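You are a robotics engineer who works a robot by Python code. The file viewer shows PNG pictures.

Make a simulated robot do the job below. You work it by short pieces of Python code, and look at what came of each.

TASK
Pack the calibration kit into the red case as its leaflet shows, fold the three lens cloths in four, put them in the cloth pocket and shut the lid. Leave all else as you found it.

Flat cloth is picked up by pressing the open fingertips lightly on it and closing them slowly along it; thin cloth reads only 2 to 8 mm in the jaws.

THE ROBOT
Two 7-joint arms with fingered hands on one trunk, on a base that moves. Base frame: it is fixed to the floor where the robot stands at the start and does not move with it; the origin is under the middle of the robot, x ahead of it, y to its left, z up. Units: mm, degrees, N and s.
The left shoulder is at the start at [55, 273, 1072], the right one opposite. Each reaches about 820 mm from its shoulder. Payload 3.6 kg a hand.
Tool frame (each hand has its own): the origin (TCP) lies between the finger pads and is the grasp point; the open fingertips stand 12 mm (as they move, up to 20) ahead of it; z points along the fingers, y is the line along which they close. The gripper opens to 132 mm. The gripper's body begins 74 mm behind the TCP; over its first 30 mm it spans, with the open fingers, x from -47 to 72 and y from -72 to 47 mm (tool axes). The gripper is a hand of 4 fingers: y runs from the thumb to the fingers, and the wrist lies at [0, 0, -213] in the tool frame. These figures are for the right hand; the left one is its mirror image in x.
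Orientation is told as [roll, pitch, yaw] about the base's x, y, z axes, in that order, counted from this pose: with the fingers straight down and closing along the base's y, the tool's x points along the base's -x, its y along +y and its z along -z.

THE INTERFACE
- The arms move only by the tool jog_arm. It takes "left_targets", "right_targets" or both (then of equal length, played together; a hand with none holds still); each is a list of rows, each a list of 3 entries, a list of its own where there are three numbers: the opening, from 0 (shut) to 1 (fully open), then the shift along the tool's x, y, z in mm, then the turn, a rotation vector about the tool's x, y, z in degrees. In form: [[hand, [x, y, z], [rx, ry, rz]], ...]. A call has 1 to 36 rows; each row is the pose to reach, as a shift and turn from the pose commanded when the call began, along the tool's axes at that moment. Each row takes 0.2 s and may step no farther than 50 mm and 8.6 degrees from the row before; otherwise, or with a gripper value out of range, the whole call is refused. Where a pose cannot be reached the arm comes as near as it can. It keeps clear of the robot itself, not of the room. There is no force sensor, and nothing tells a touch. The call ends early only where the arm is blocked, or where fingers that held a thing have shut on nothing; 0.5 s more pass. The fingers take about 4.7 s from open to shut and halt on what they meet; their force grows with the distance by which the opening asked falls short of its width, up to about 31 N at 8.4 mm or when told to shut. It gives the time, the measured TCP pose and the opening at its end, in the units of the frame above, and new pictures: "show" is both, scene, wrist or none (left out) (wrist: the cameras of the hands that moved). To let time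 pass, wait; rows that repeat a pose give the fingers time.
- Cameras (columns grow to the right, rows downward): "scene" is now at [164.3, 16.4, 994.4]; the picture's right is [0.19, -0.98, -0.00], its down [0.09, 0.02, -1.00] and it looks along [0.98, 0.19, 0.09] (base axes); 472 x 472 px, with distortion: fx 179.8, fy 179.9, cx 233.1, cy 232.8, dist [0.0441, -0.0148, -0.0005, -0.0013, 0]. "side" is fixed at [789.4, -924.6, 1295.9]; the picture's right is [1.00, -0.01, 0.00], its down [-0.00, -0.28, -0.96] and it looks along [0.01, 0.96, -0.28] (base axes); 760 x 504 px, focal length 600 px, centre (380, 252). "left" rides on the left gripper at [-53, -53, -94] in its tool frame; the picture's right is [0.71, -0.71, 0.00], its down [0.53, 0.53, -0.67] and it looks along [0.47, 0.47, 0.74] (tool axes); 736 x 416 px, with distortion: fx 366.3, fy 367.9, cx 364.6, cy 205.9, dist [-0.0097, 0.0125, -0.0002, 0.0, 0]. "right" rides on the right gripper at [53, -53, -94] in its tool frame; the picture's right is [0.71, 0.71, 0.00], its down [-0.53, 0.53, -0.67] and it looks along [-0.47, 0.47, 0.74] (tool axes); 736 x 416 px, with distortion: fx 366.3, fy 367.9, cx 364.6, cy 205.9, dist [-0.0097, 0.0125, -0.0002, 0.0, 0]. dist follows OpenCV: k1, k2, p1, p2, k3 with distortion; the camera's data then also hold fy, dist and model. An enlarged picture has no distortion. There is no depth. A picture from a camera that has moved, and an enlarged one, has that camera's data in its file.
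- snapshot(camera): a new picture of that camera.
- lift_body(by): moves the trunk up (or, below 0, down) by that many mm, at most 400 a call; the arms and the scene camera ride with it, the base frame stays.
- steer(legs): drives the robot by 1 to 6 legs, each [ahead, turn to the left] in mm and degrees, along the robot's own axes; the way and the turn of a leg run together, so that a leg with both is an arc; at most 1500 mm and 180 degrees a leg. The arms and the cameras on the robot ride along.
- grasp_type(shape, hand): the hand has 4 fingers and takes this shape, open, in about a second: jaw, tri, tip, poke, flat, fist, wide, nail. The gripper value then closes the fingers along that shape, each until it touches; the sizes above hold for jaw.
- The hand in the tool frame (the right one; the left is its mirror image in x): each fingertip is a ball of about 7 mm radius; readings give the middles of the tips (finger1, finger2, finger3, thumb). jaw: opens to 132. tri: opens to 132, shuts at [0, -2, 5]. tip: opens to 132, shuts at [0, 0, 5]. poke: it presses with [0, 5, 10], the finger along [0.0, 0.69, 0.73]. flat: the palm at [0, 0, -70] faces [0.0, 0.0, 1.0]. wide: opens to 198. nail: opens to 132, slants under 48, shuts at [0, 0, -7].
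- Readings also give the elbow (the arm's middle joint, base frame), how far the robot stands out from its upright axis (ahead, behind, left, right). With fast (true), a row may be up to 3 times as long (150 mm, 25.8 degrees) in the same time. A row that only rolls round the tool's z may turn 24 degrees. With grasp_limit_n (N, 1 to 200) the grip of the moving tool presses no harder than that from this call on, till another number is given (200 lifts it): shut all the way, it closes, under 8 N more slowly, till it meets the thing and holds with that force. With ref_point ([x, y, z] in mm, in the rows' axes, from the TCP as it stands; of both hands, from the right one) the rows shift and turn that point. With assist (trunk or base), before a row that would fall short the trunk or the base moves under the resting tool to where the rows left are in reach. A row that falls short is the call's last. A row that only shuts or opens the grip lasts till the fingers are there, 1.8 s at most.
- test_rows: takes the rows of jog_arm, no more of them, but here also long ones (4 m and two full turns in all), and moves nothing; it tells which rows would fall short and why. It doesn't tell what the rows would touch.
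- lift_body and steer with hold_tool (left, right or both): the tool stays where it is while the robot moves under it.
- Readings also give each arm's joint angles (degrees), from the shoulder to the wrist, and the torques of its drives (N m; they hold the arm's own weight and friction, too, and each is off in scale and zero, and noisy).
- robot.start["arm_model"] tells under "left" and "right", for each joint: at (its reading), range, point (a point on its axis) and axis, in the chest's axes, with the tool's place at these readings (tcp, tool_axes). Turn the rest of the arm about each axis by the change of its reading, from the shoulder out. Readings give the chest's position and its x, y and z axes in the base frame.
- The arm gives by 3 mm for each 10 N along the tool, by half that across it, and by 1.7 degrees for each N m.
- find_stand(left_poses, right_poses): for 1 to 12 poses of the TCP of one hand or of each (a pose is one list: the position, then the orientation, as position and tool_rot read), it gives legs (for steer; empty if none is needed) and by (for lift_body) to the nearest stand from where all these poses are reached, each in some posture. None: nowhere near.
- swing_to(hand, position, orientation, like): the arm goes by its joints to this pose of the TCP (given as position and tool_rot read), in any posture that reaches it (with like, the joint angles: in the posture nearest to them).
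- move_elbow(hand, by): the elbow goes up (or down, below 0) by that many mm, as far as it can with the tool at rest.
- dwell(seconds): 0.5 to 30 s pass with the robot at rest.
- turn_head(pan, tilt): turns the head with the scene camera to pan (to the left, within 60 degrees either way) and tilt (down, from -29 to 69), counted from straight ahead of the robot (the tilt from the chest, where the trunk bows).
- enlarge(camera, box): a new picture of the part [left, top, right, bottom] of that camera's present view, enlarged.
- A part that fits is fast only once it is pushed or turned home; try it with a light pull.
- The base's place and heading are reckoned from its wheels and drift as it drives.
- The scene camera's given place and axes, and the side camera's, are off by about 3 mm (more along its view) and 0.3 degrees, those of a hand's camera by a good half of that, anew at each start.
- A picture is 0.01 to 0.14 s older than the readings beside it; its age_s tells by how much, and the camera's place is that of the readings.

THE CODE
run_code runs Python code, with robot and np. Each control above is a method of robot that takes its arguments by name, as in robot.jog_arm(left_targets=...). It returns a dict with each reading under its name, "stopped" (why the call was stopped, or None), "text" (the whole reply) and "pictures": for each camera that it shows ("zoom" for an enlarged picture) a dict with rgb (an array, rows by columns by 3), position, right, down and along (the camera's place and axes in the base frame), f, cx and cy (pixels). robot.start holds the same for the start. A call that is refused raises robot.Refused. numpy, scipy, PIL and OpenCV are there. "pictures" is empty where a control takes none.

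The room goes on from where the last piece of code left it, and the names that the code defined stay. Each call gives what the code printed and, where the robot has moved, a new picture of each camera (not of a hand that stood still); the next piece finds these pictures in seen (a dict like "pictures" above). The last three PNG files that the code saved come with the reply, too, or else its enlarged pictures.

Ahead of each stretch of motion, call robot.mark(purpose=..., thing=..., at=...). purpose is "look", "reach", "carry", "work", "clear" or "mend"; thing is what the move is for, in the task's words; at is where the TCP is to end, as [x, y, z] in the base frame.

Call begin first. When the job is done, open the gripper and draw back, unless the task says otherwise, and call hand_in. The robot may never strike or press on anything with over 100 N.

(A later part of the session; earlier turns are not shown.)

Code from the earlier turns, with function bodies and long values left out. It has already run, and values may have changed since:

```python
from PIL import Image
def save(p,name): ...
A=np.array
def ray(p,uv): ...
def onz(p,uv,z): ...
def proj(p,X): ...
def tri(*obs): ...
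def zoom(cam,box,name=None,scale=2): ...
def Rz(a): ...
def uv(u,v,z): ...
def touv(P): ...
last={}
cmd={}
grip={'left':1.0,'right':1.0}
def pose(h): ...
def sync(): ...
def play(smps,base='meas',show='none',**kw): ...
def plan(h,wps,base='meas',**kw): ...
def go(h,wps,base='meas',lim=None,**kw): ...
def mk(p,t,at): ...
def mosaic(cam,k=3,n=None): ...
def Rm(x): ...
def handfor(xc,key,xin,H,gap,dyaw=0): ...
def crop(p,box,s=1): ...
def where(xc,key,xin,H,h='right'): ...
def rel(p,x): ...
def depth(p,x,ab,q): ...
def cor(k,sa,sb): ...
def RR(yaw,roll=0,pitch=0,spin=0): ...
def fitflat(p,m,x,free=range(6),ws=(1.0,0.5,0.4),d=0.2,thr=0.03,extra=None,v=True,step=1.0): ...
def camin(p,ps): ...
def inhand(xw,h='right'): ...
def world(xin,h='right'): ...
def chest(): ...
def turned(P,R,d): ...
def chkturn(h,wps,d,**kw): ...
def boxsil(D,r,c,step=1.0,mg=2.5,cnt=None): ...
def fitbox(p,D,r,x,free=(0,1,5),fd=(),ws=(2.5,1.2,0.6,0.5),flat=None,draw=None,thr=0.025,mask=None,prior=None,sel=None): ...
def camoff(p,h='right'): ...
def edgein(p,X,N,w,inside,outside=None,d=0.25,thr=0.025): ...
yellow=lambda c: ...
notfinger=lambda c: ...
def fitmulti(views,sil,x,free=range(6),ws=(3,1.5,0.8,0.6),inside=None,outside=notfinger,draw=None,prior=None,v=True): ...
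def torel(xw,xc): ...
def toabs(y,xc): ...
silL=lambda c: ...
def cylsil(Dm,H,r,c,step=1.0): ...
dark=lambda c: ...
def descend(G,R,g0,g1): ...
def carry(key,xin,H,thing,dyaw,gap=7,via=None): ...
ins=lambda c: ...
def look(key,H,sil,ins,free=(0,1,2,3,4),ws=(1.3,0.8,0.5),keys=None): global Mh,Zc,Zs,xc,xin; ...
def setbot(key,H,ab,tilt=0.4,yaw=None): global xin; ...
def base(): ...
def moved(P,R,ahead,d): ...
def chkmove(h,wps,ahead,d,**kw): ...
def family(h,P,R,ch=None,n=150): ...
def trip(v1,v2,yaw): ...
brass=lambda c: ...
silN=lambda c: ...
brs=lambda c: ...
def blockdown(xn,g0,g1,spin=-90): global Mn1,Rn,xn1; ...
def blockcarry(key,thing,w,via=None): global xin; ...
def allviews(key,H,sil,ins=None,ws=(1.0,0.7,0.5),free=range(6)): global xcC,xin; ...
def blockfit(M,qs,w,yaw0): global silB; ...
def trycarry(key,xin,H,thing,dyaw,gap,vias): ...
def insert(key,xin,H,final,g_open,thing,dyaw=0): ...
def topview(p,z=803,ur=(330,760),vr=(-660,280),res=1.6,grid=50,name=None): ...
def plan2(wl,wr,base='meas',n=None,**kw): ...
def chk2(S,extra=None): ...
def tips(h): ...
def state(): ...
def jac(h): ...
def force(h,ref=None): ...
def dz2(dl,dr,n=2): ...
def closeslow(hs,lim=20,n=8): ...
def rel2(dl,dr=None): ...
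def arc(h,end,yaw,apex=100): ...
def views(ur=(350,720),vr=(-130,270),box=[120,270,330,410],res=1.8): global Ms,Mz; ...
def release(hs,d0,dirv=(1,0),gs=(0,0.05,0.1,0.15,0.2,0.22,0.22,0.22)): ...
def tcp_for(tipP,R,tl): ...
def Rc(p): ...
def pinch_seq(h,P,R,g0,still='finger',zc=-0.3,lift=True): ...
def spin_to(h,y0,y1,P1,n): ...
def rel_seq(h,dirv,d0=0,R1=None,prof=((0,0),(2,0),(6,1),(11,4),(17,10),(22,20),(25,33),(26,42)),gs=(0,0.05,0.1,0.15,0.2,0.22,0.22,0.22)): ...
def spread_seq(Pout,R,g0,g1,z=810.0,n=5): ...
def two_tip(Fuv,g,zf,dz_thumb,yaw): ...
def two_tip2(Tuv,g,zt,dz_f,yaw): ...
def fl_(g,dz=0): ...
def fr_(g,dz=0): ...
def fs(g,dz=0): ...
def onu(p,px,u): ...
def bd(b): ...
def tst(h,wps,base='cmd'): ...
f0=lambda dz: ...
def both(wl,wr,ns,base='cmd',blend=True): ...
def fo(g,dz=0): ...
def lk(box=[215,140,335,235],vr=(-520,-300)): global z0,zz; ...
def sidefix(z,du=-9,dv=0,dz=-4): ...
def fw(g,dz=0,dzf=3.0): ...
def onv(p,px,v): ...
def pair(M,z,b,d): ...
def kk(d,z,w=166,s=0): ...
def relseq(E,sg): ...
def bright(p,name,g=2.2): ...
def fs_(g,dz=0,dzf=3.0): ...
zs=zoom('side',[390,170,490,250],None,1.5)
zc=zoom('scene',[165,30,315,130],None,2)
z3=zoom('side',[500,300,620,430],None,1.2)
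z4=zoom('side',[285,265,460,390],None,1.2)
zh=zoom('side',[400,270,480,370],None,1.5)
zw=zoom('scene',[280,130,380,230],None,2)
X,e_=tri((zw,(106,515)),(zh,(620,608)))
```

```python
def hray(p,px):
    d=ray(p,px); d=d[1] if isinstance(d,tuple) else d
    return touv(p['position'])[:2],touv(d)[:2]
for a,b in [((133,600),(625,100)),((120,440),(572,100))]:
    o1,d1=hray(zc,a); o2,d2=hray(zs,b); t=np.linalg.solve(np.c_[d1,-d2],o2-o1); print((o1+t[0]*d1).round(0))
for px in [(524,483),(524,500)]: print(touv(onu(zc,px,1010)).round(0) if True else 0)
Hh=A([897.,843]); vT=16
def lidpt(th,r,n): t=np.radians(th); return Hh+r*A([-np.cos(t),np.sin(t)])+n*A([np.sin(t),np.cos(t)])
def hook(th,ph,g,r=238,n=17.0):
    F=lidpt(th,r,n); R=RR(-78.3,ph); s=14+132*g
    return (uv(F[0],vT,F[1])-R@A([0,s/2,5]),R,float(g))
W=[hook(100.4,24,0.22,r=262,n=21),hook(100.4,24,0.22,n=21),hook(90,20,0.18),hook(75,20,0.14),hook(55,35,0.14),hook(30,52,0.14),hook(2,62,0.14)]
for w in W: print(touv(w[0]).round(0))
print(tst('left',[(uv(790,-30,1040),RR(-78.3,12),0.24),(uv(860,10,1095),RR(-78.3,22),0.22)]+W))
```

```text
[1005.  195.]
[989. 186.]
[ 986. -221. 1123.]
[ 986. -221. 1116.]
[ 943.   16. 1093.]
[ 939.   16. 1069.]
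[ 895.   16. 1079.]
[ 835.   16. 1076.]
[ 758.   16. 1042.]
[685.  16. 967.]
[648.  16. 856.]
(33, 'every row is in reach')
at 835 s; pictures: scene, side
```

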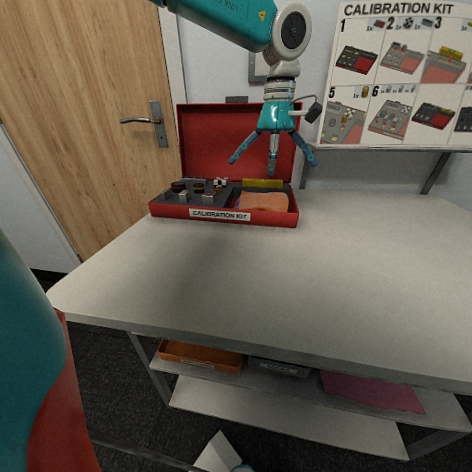

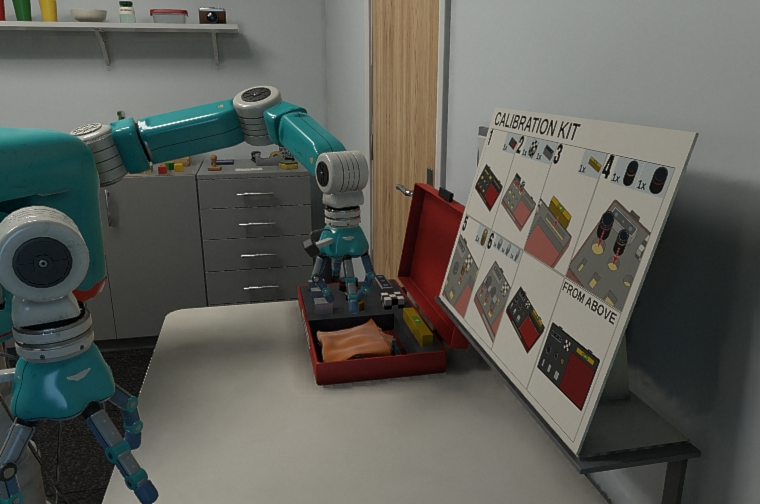

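```python
W0=hook(100.4,24,0.22,r=258,n=22)
wps=[(uv(780,-50,1015),RR(-78.3,10),0.25),(uv(860,5,1098),RR(-78.3,20),0.23),(uv(925,16,1108),RR(-78.3,24),0.22),W0]
mk('reach','lid',W0[0])
go('left',wps,'cmd',v=26,blend=30); state()
print([touv(t).round(1) for t in tips('left')])
zs=zoom('side',[395,130,495,230],None,1.5); bright(zs,'a.png',1.5)
zc=zoom('scene',[195,45,285,125],None,2); bright(zc,'b.png',1.3)
pl=mosaic('left',2); bright(pl,'c.png',1.2)
```

```text
left t 838.3 pos [920.9, 205.9, 1086.9] rot [23.8, 0.0, -78.4] w 29.4 q [101.3, 59.4, -96.5, 41.2, -81.4, 75.3, -145.2] stopped None
left uv [ 943.5   14.9 1086.9] cmd z 1088.6 w 29.4 [[-95.6, 0.1, -9.0], [0.4, 21.0, 4.6], [96.3, -0.4, -9.7], [-0.2, -21.6, 5.0]] [15.66, 3.88, 3.52, -1.82, -0.24, -0.28, 0.06]
right uv [ 404.7 -545.7  943. ] cmd z 945.0 w 104.2 [[95.2, 0.1, -8.5], [-0.1, 59.4, 5.2], [-95.8, -0.8, -8.4], [-0.5, -59.1, 6.4]] [13.35, 5.12, 5.73, 0.22, -0.03, -0.15, -0.11]
[array([ 939.8,  -80.7, 1095.2]), array([ 964.6,   15.2, 1091.2]), array([ 939.4,  111.2, 1095.6]), array([ 925.8,   14.7, 1073.6])]
at 838 s; pictures: scene, left, side, a.png, b.png, c.png
```

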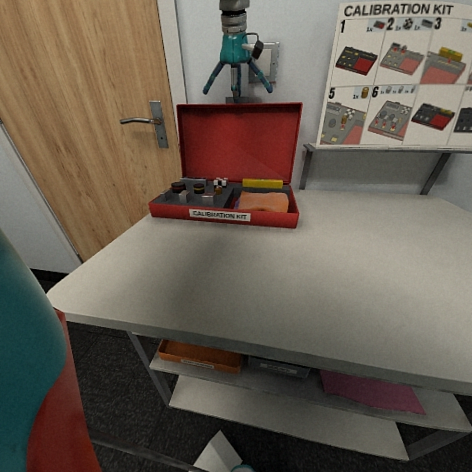

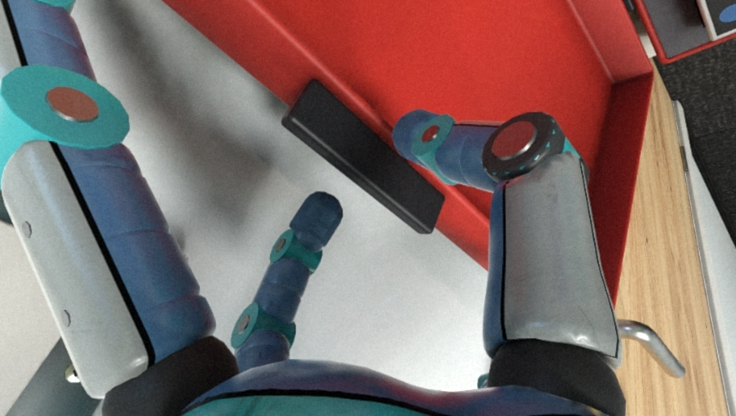

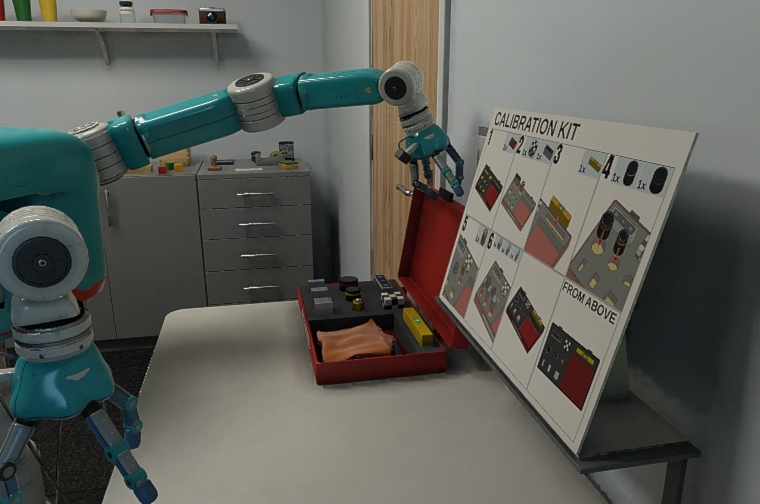

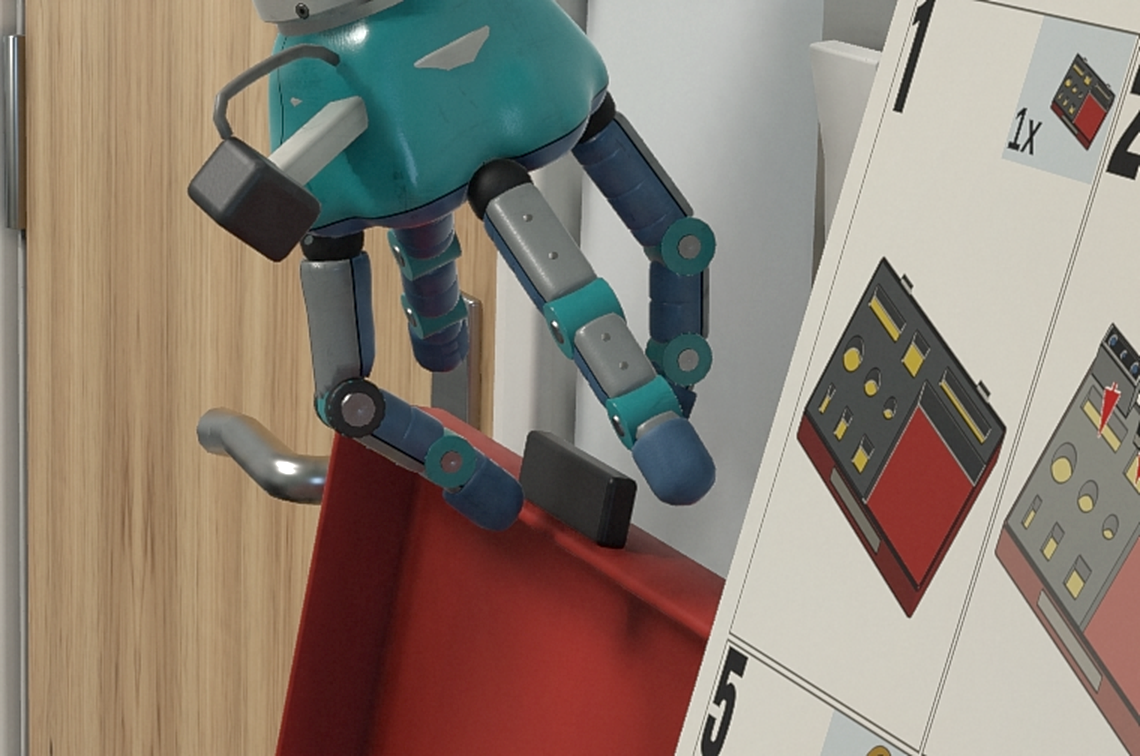

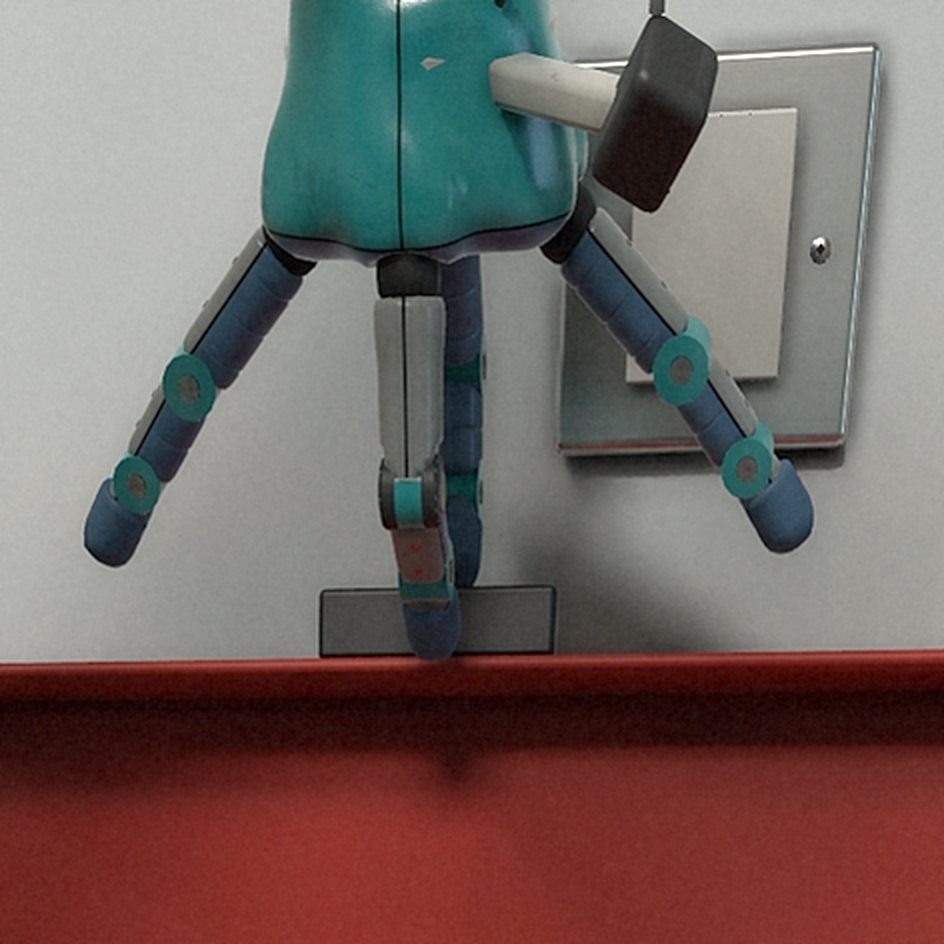

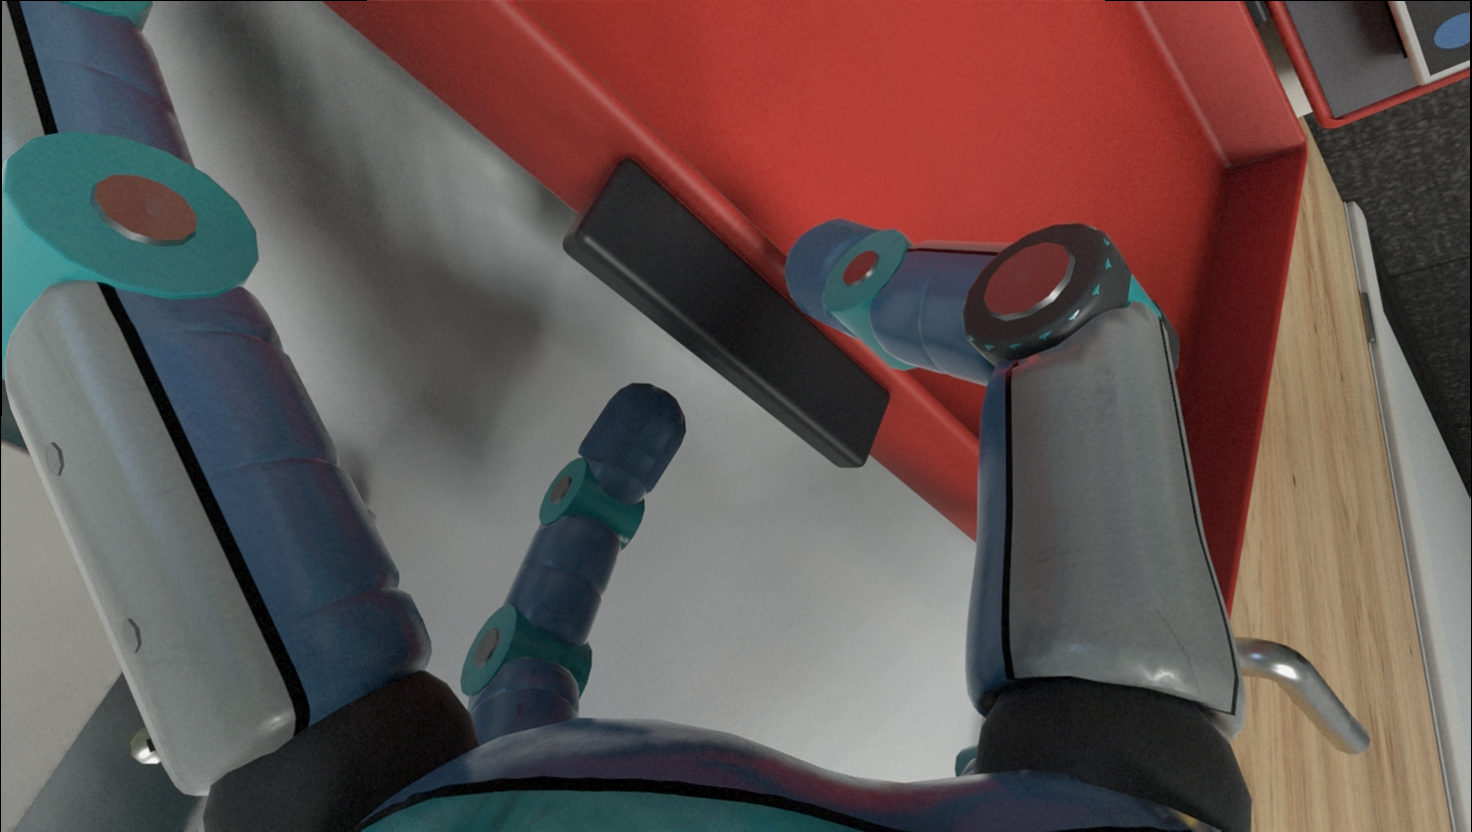

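```python
for nm,px,z in [('top-right front',(582,238),1083),('top-left front',(862,460),1083),('base-right front',(632,161),1067),('base-left front',(888,397),1067),('top-right back',(565,243),1082),('top-left back',(838,466),1082)]:
    print(nm,touv(onz(pl,px,z)).round(1))
print('thumb in side',proj(zs,tips('left')[3]),'right idle',proj(zs,tips('left')[0]))
print(onv(zs,(497,503),14.7).round(1),onv(zs,(686,474),-80.7).round(1))
for nm,px in [('top front',(611,478)),('top back',(634,480)),('base front',(599,544)),('base back',(624,546))]: print(nm,onv(zs,px,-19).round(1))
```

```text
top-right front [ 945.9  -16.6 1083. ]
top-left front [ 945.9   50.1 1083. ]
base-right front [ 943.1  -16.2 1067. ]
base-left front [ 944.9   52.3 1067. ]
top-right back [ 950.8  -17.3 1082. ]
top-left back [ 953.6   51.7 1082. ]
thumb in side [[500.03 529.39]] right idle [[682.58 513.47]]
[ 924.8   14.7 1080.4] [ 940.3  -80.7 1104.4]
top front [ 943.2  -19.  1092.2]
top back [ 949.1  -19.  1091.4]
base front [ 940.6  -19.  1075.8]
base back [ 947.1  -19.  1075.1]
at 838 s; pictures: none, as the robot has not moved
```

```python
Hh=A([898.,846]); vT=17
S=[hook(100.4,24,0.20,r=253,n=21.5),hook(100.4,24,0.17,r=245,n=21),hook(100.4,24,0.17,r=239,n=20.5),hook(100.0,24,0.17,r=237.5,n=19)]
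for th in (99,97,94,90.5,87,83.5,80,76.5,73,69.5,66.5,64.5,63.5):
    ph=np.interp(th,[63,75,88,100],[29,21,19,24]); S.append(hook(th,ph,0.17,r=np.interp(th,[63,100],[236.5,237.5]),n=17))
mk('work','lid',S[-1][0])
play({'left':S},'cmd',grasp_limit_n=6); state()
zs=zoom('side',[300,140,460,300],None,1.5); bright(zs,'a.png',1.5)
pl=mosaic('left',2); bright(pl,'c.png',1.2)
```

```text
left t 841.9 pos [769.3, 176.3, 1059.8] rot [28.5, 0.0, -78.3] w 23.0 q [109.4, 83.8, -101.4, 104.3, -96.4, 73.8, -104.1] stopped None
left uv [ 789.1   16.6 1059.8] cmd z 1060.9 w 23.0 [[-90.4, -0.3, -4.3], [-0.4, 18.0, 4.9], [95.7, -0.1, -9.2], [0.3, -17.9, 5.3]] [11.21, 1.22, 5.48, -2.29, -0.38, -0.03, 0.03]
right uv [ 404.7 -545.6  943.1] cmd z 945.0 w 104.2 [[95.2, 0.1, -8.5], [-0.1, 59.4, 5.2], [-95.8, -0.8, -8.4], [-0.5, -59.1, 6.4]] [13.48, 5.53, 5.92, 0.32, -0.1, -0.2, -0.06]
at 842 s; pictures: scene, left, side, a.png, c.png
```

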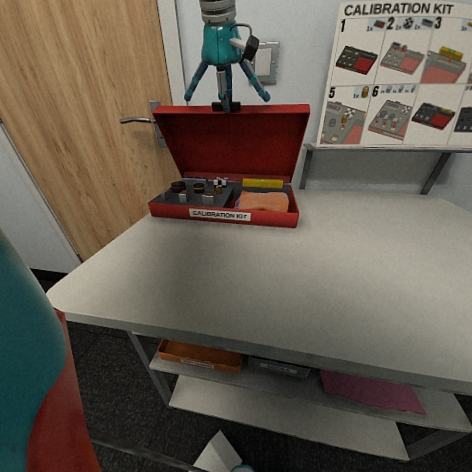

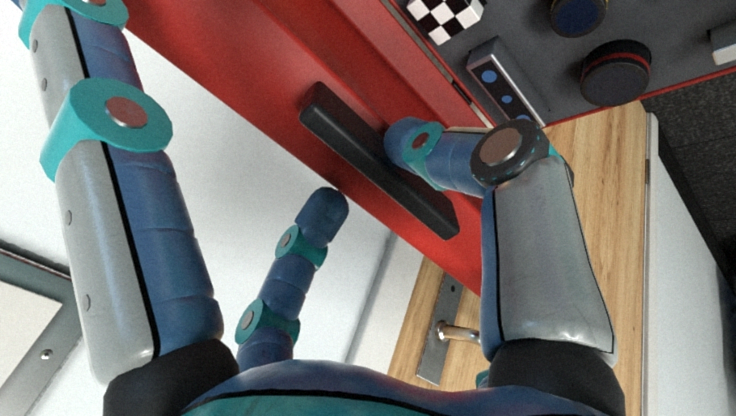

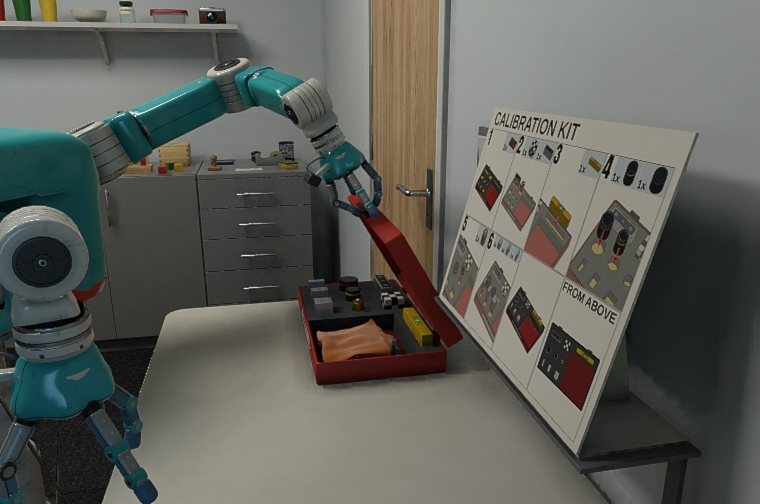

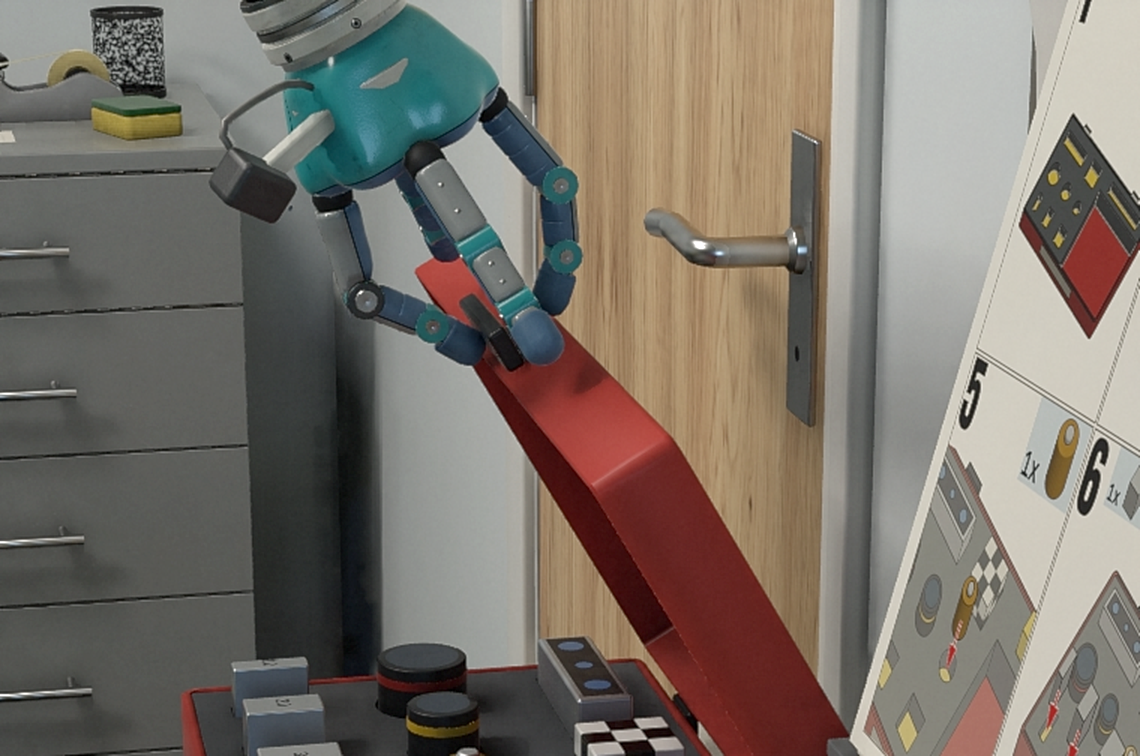

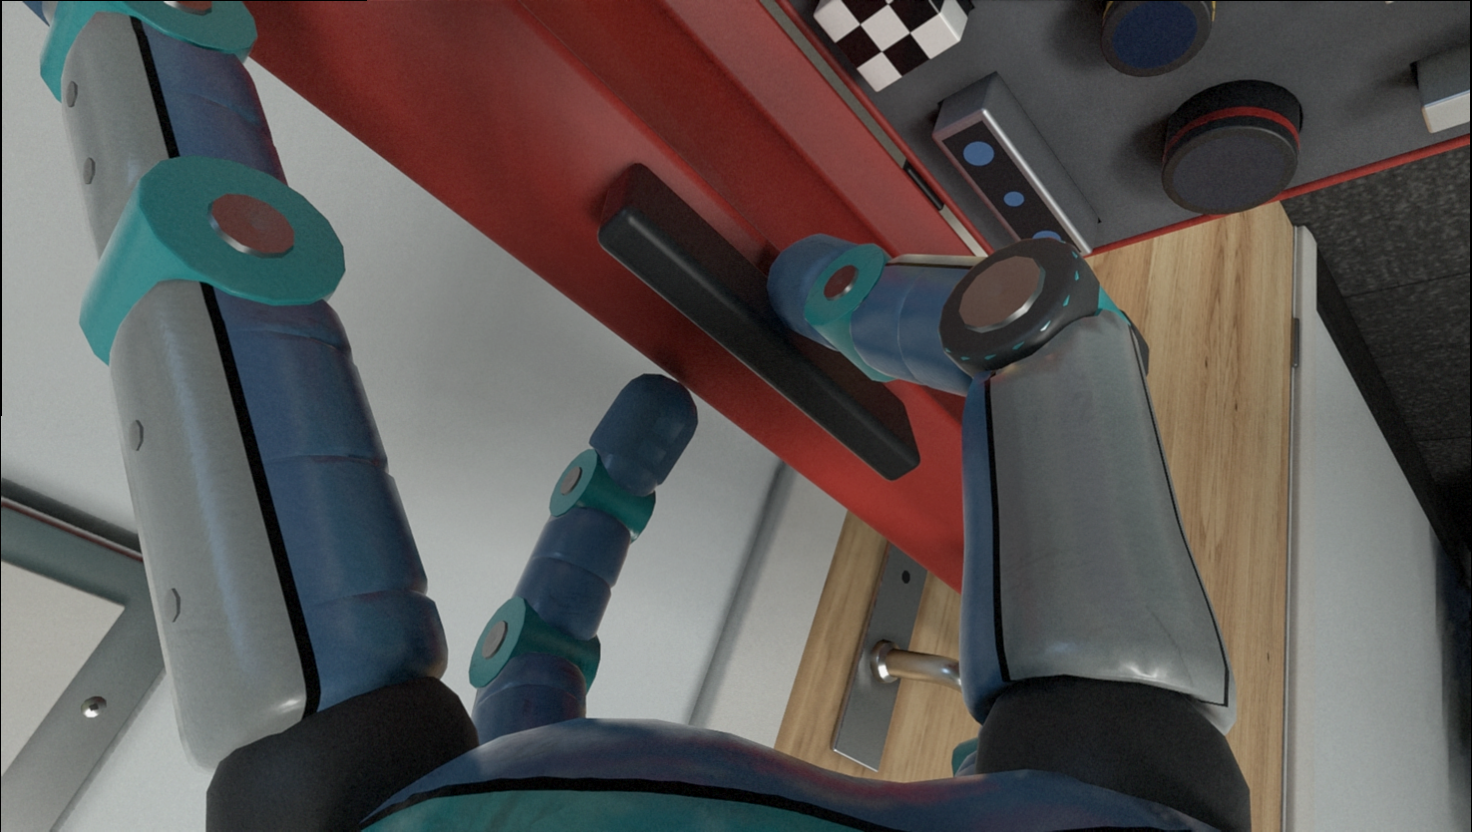

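```python
def prop(th,ph,g,r=237,n=-4.0):
    T=lidpt(th,r,n); R=RR(-78.3,ph); s=14+132*g
    return (uv(T[0],vT,T[1])-R@A([0,-s/2,5]),R,float(g))
T0_=touv(tips('left')[3])[[0,2]]-Hh; print('thumb r,ang',np.linalg.norm(T0_).round(1),np.degrees(np.arctan2(T0_[1],-T0_[0])).round(1))
ths=[58.5,56,52.5,48.5,44.5,40.5,36.5,32.5,28.5,24.5,20.5,17,13.5,10.5,8,6,4.3,2.8,1.5,0.4,-0.6,-1.4]
S=[prop(th,np.interp(th,[-1.4,14,30,59.8],[70,68,59,30]),np.interp(th,[30,59.8],[0.32,0.17]),r=np.interp(th,[0,20,60],[238.5,237,236.3])) for th in ths]
print(touv(S[0][0]).round(1),touv(cmd['left'][0]).round(1))
ok=chk2({'left':S})
mk('work','lid',S[-1][0])
if ok: play({'left':S},'cmd')
state()
zs=zoom('side',[220,240,460,400],None,1.5); bright(zs,'a.png',1.5)
zc=zoom('scene',[130,140,320,260],None,2); bright(zc,'b.png',1.4)
```

```text
thumb r,ang 234.9 58.7
[ 784.5   17.  1059.4] [ 789.3   17.  1060.9]
['every row is in reach']
left t 846.8 pos [647.3, 151.2, 863.2] rot [69.7, 0.0, -78.1] w 40.9 q [89.8, 47.8, -136.3, 132.1, -163.7, 108.5, -18.9] stopped None
left uv [664.5  16.8 863.2] cmd z 864.3 w 40.9 [[-90.4, -0.3, -4.3], [-0.6, 27.9, 4.3], [95.7, -0.1, -9.2], [0.2, -26.2, 4.4]] [12.11, 3.86, 2.65, 1.45, -0.18, 0.53, 0.0]
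right uv [ 404.6 -545.6  942.8] cmd z 945.0 w 104.2 [[95.2, 0.1, -8.5], [-0.1, 59.4, 5.2], [-95.8, -0.8, -8.4], [-0.5, -59.1, 6.4]] [13.7, 5.46, 5.93, 0.25, -0.03, -0.25, -0.11]
at 847 s; pictures: scene, left, side, a.png, b.png
```

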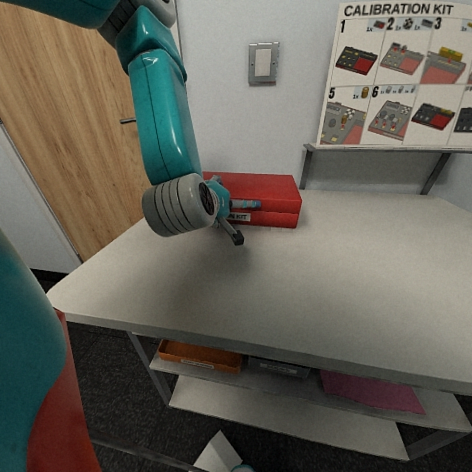

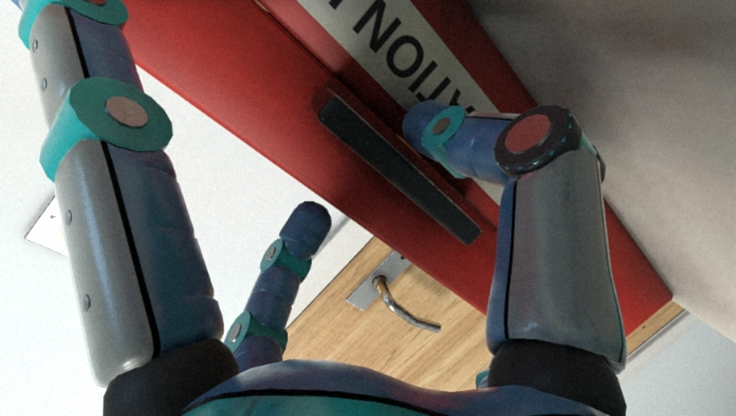

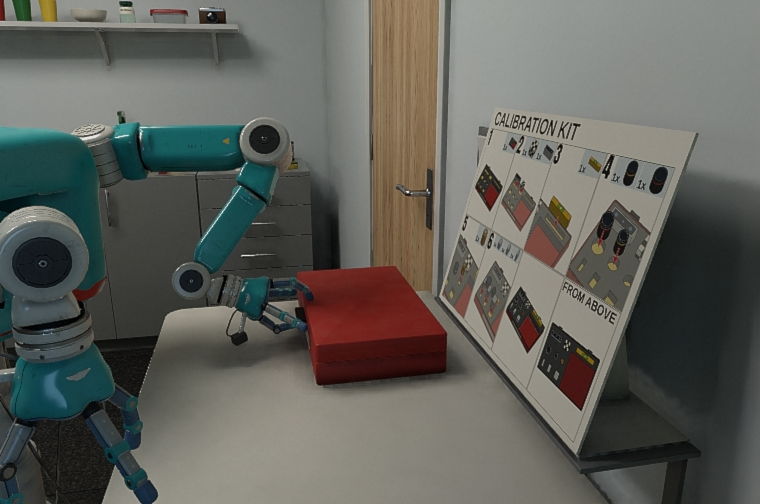

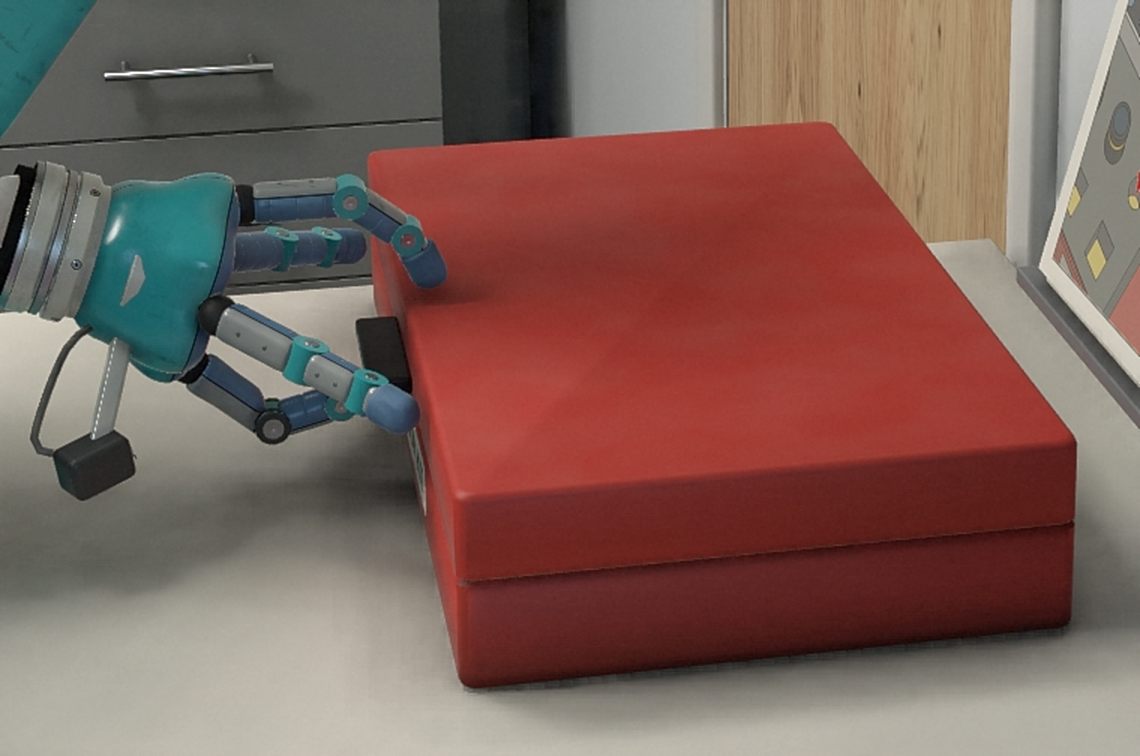

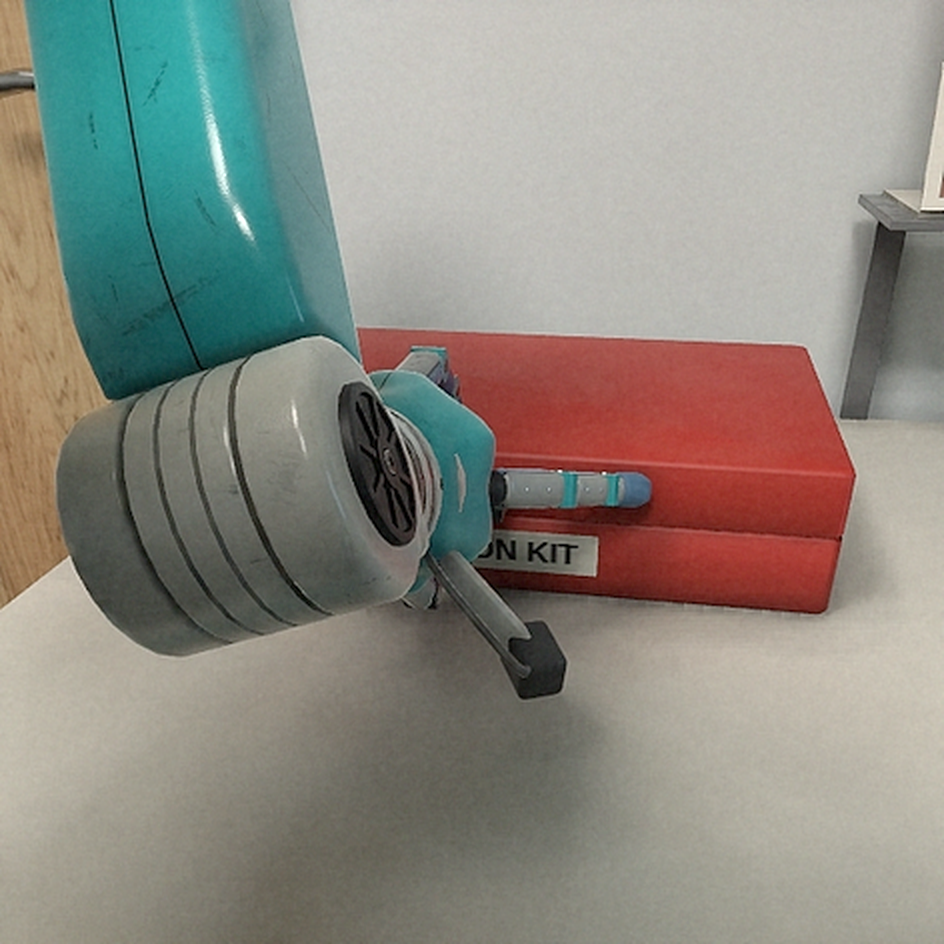

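```python
wps=[(uv(636,17,868),RR(-78.3,67),0.34),(uv(600,25,905),RR(-78.3,52),0.6),(uv(540,60,985),RR(-78.3,25),1.0)]
print(tst('left',wps))
S={'left':plan('left',wps,'cmd',v=22,blend=20)}
n=len(S['left']); S['right']=[(cmd['right'][0],cmd['right'][1],float(g)) for g in np.linspace(grip['right'],1,n+1)[1:]]
mk('clear','lid',wps[-1][0])
play(S,'cmd'); state()
zs=zoom('side',[285,255,460,395],None,1.5); bright(zs,'a.png',1.7)
zc=zoom('scene',[140,160,315,245],None,2); bright(zc,'b.png',1.4)
zz=zoom('side',[305,335,365,390],None,1.5); bright(zz,'c.png',2.0)
```

```text
(16, 'left hand would fall short: row 5, 6, 7, 8, 9, 10, 11, 12, 13, 14, 15, 16 (row 5: joint 3, 4 at its end (1 is at the shoulder); short by 4.0 mm and 1.0 degrees; the last pose is in reach with the trunk moved by -150.0 mm; with assist the robot looks for a place from which the rows are in reach)')
left t 848.5 pos [600.6, 144.8, 886.6] rot [58.7, 0.2, -78.3] w 70.0 q [108.0, 38.0, -146.9, 143.8, -148.3, 95.9, -2.7] stopped None
right t 848.5 pos [506.9, -452.1, 943.1] rot [0.1, -0.1, -30.1] w 115.4 q [80.8, 57.1, -71.0, 91.5, 92.6, -88.5, -30.1] stopped None
left uv [617.5  20.  886.6] cmd z 985.0 w 70.0 [[-90.4, -0.3, -4.3], [0.1, 42.5, 5.2], [95.7, -0.1, -9.2], [0.4, -41.8, 4.2]] [10.86, 2.96, 1.78, 0.99, 0.01, 0.59, -0.02]
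right uv [ 404.7 -545.5  943.1] cmd z 945.0 w 115.4 [[95.2, 0.1, -8.5], [-0.1, 63.4, 6.0], [-95.8, -0.8, -8.4], [-0.1, -64.1, 6.1]] [13.39, 5.25, 6.06, 0.34, -0.09, -0.15, -0.09]
at 849 s; pictures: scene, right, left, side, a.png, b.png, c.png
```

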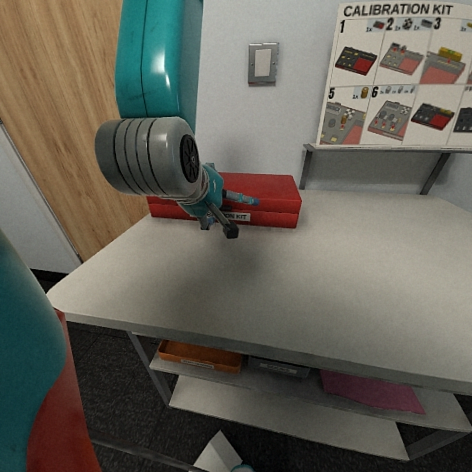

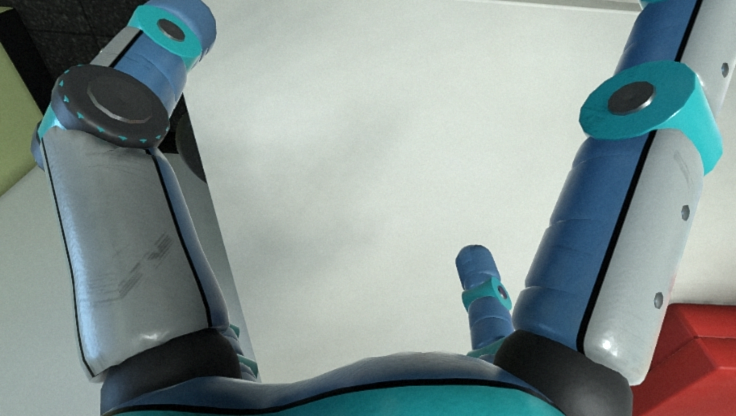

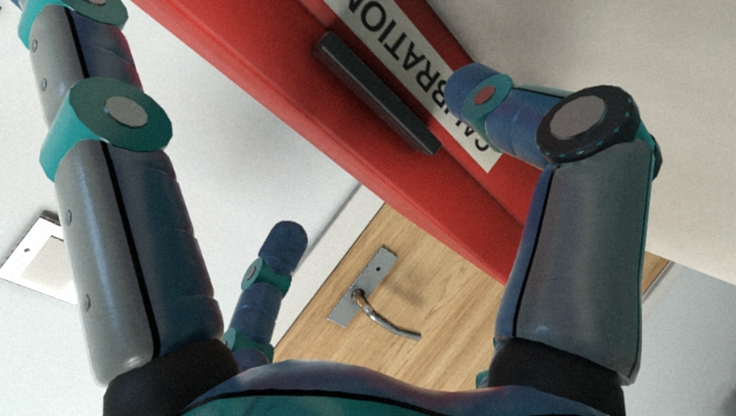

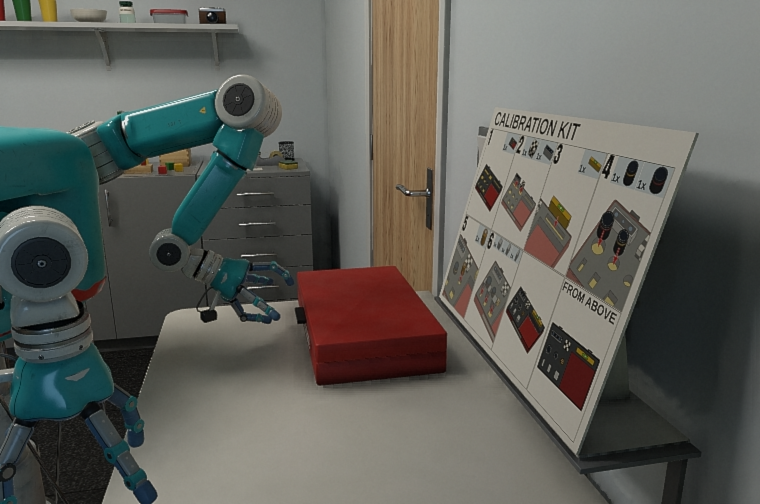

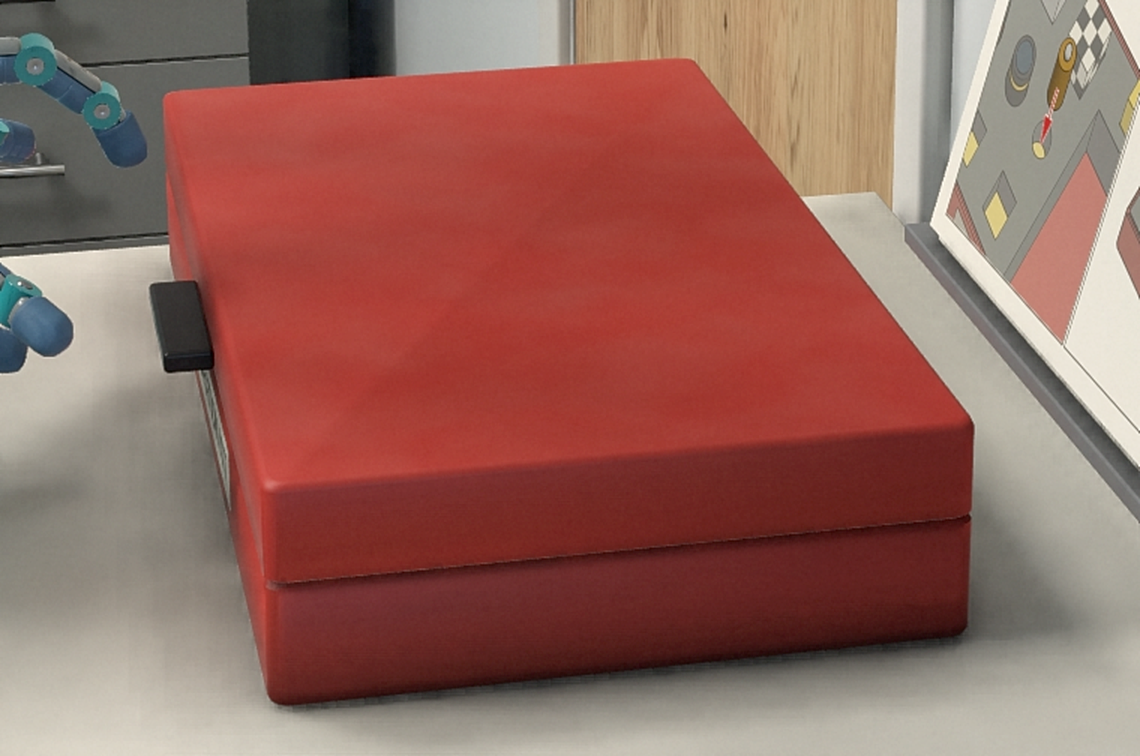

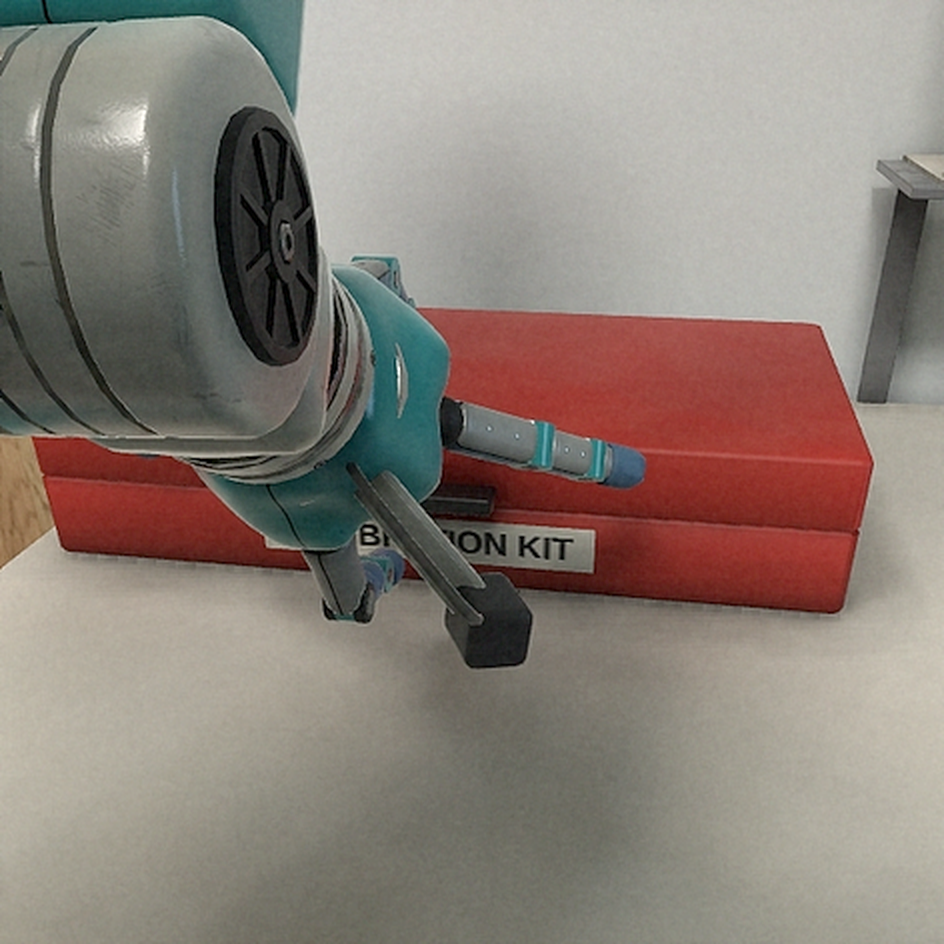

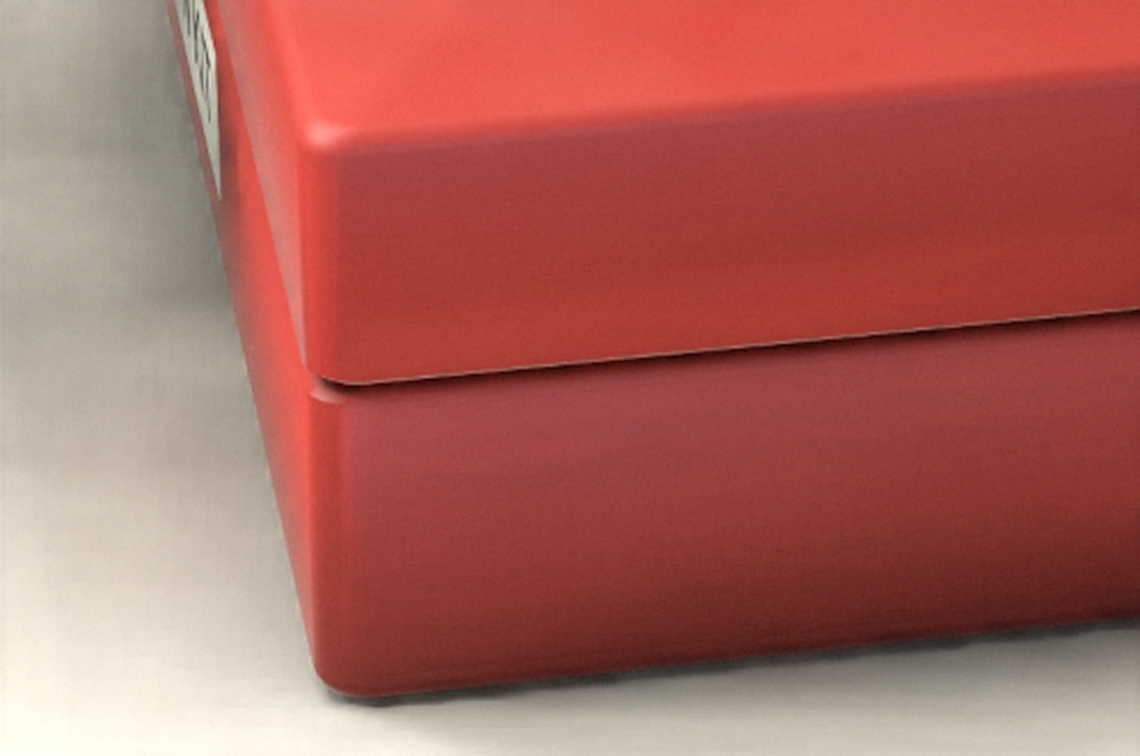

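```python
sync(); grip['left']=0.53; grip['right']=0.87
best=None
for wps in ([(uv(595,-15,905),RR(-78.3,40),0.75),(uv(535,-95,950),RR(-78.3,8),1.0)],
            [(uv(600,-30,905),RR(-78.3,38),0.75),(uv(540,-130,950),RR(-78.3,5),1.0)]):
    n,t=tst('left',wps,'meas'); print(t[:200])
    if 'every row' in t: best=wps; break
if best:
    S={'left':plan('left',best,'meas',v=24,blend=30)}; n=len(S['left'])
    S['right']=[(pose('right')[0],pose('right')[1],float(g)) for g in np.linspace(0.9,1,n)]
    mk('clear','lid',best[-1][0]); play(S,'meas'); state()
    Ms=mosaic('scene',2); save(Ms,'a.png')
```

```text
left hand would fall short: row 2, 3, 4 (row 2: joint 3, 4 at its end (1 is at the shoulder); short by 9.0 mm and 3.0 degrees; another posture of the arm reaches the last pose; with assist the robot l
every row is in reach
left t 852.0 pos [555.3, -17.7, 949.6] rot [5.0, 0.0, -78.2] w 131.9 q [119.4, 52.6, -114.7, 119.5, -75.1, 57.8, -68.5] stopped None
right t 852.0 pos [507.0, -452.2, 943.1] rot [0.1, -0.1, -30.1] w 131.0 q [80.9, 57.2, -70.9, 91.6, 92.7, -88.6, -30.1] stopped None
left uv [ 540.2 -129.9  949.6] cmd z 950.0 w 131.9 [[-92.1, 0.1, -5.6], [0.5, 73.0, 5.7], [95.7, -0.1, -9.2], [0.1, -72.8, 5.9]] [11.69, 3.27, 4.27, -1.93, -0.09, -0.04, -0.05]
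right uv [ 404.8 -545.6  943.1] cmd z 943.1 w 131.0 [[95.2, 0.1, -8.5], [0.3, 72.8, 5.0], [-95.8, -0.8, -8.4], [0.3, -72.4, 5.1]] [13.48, 5.25, 5.68, 0.57, -0.13, -0.15, -0.07]
at 852 s; pictures: scene, right, left, side, a.png
```

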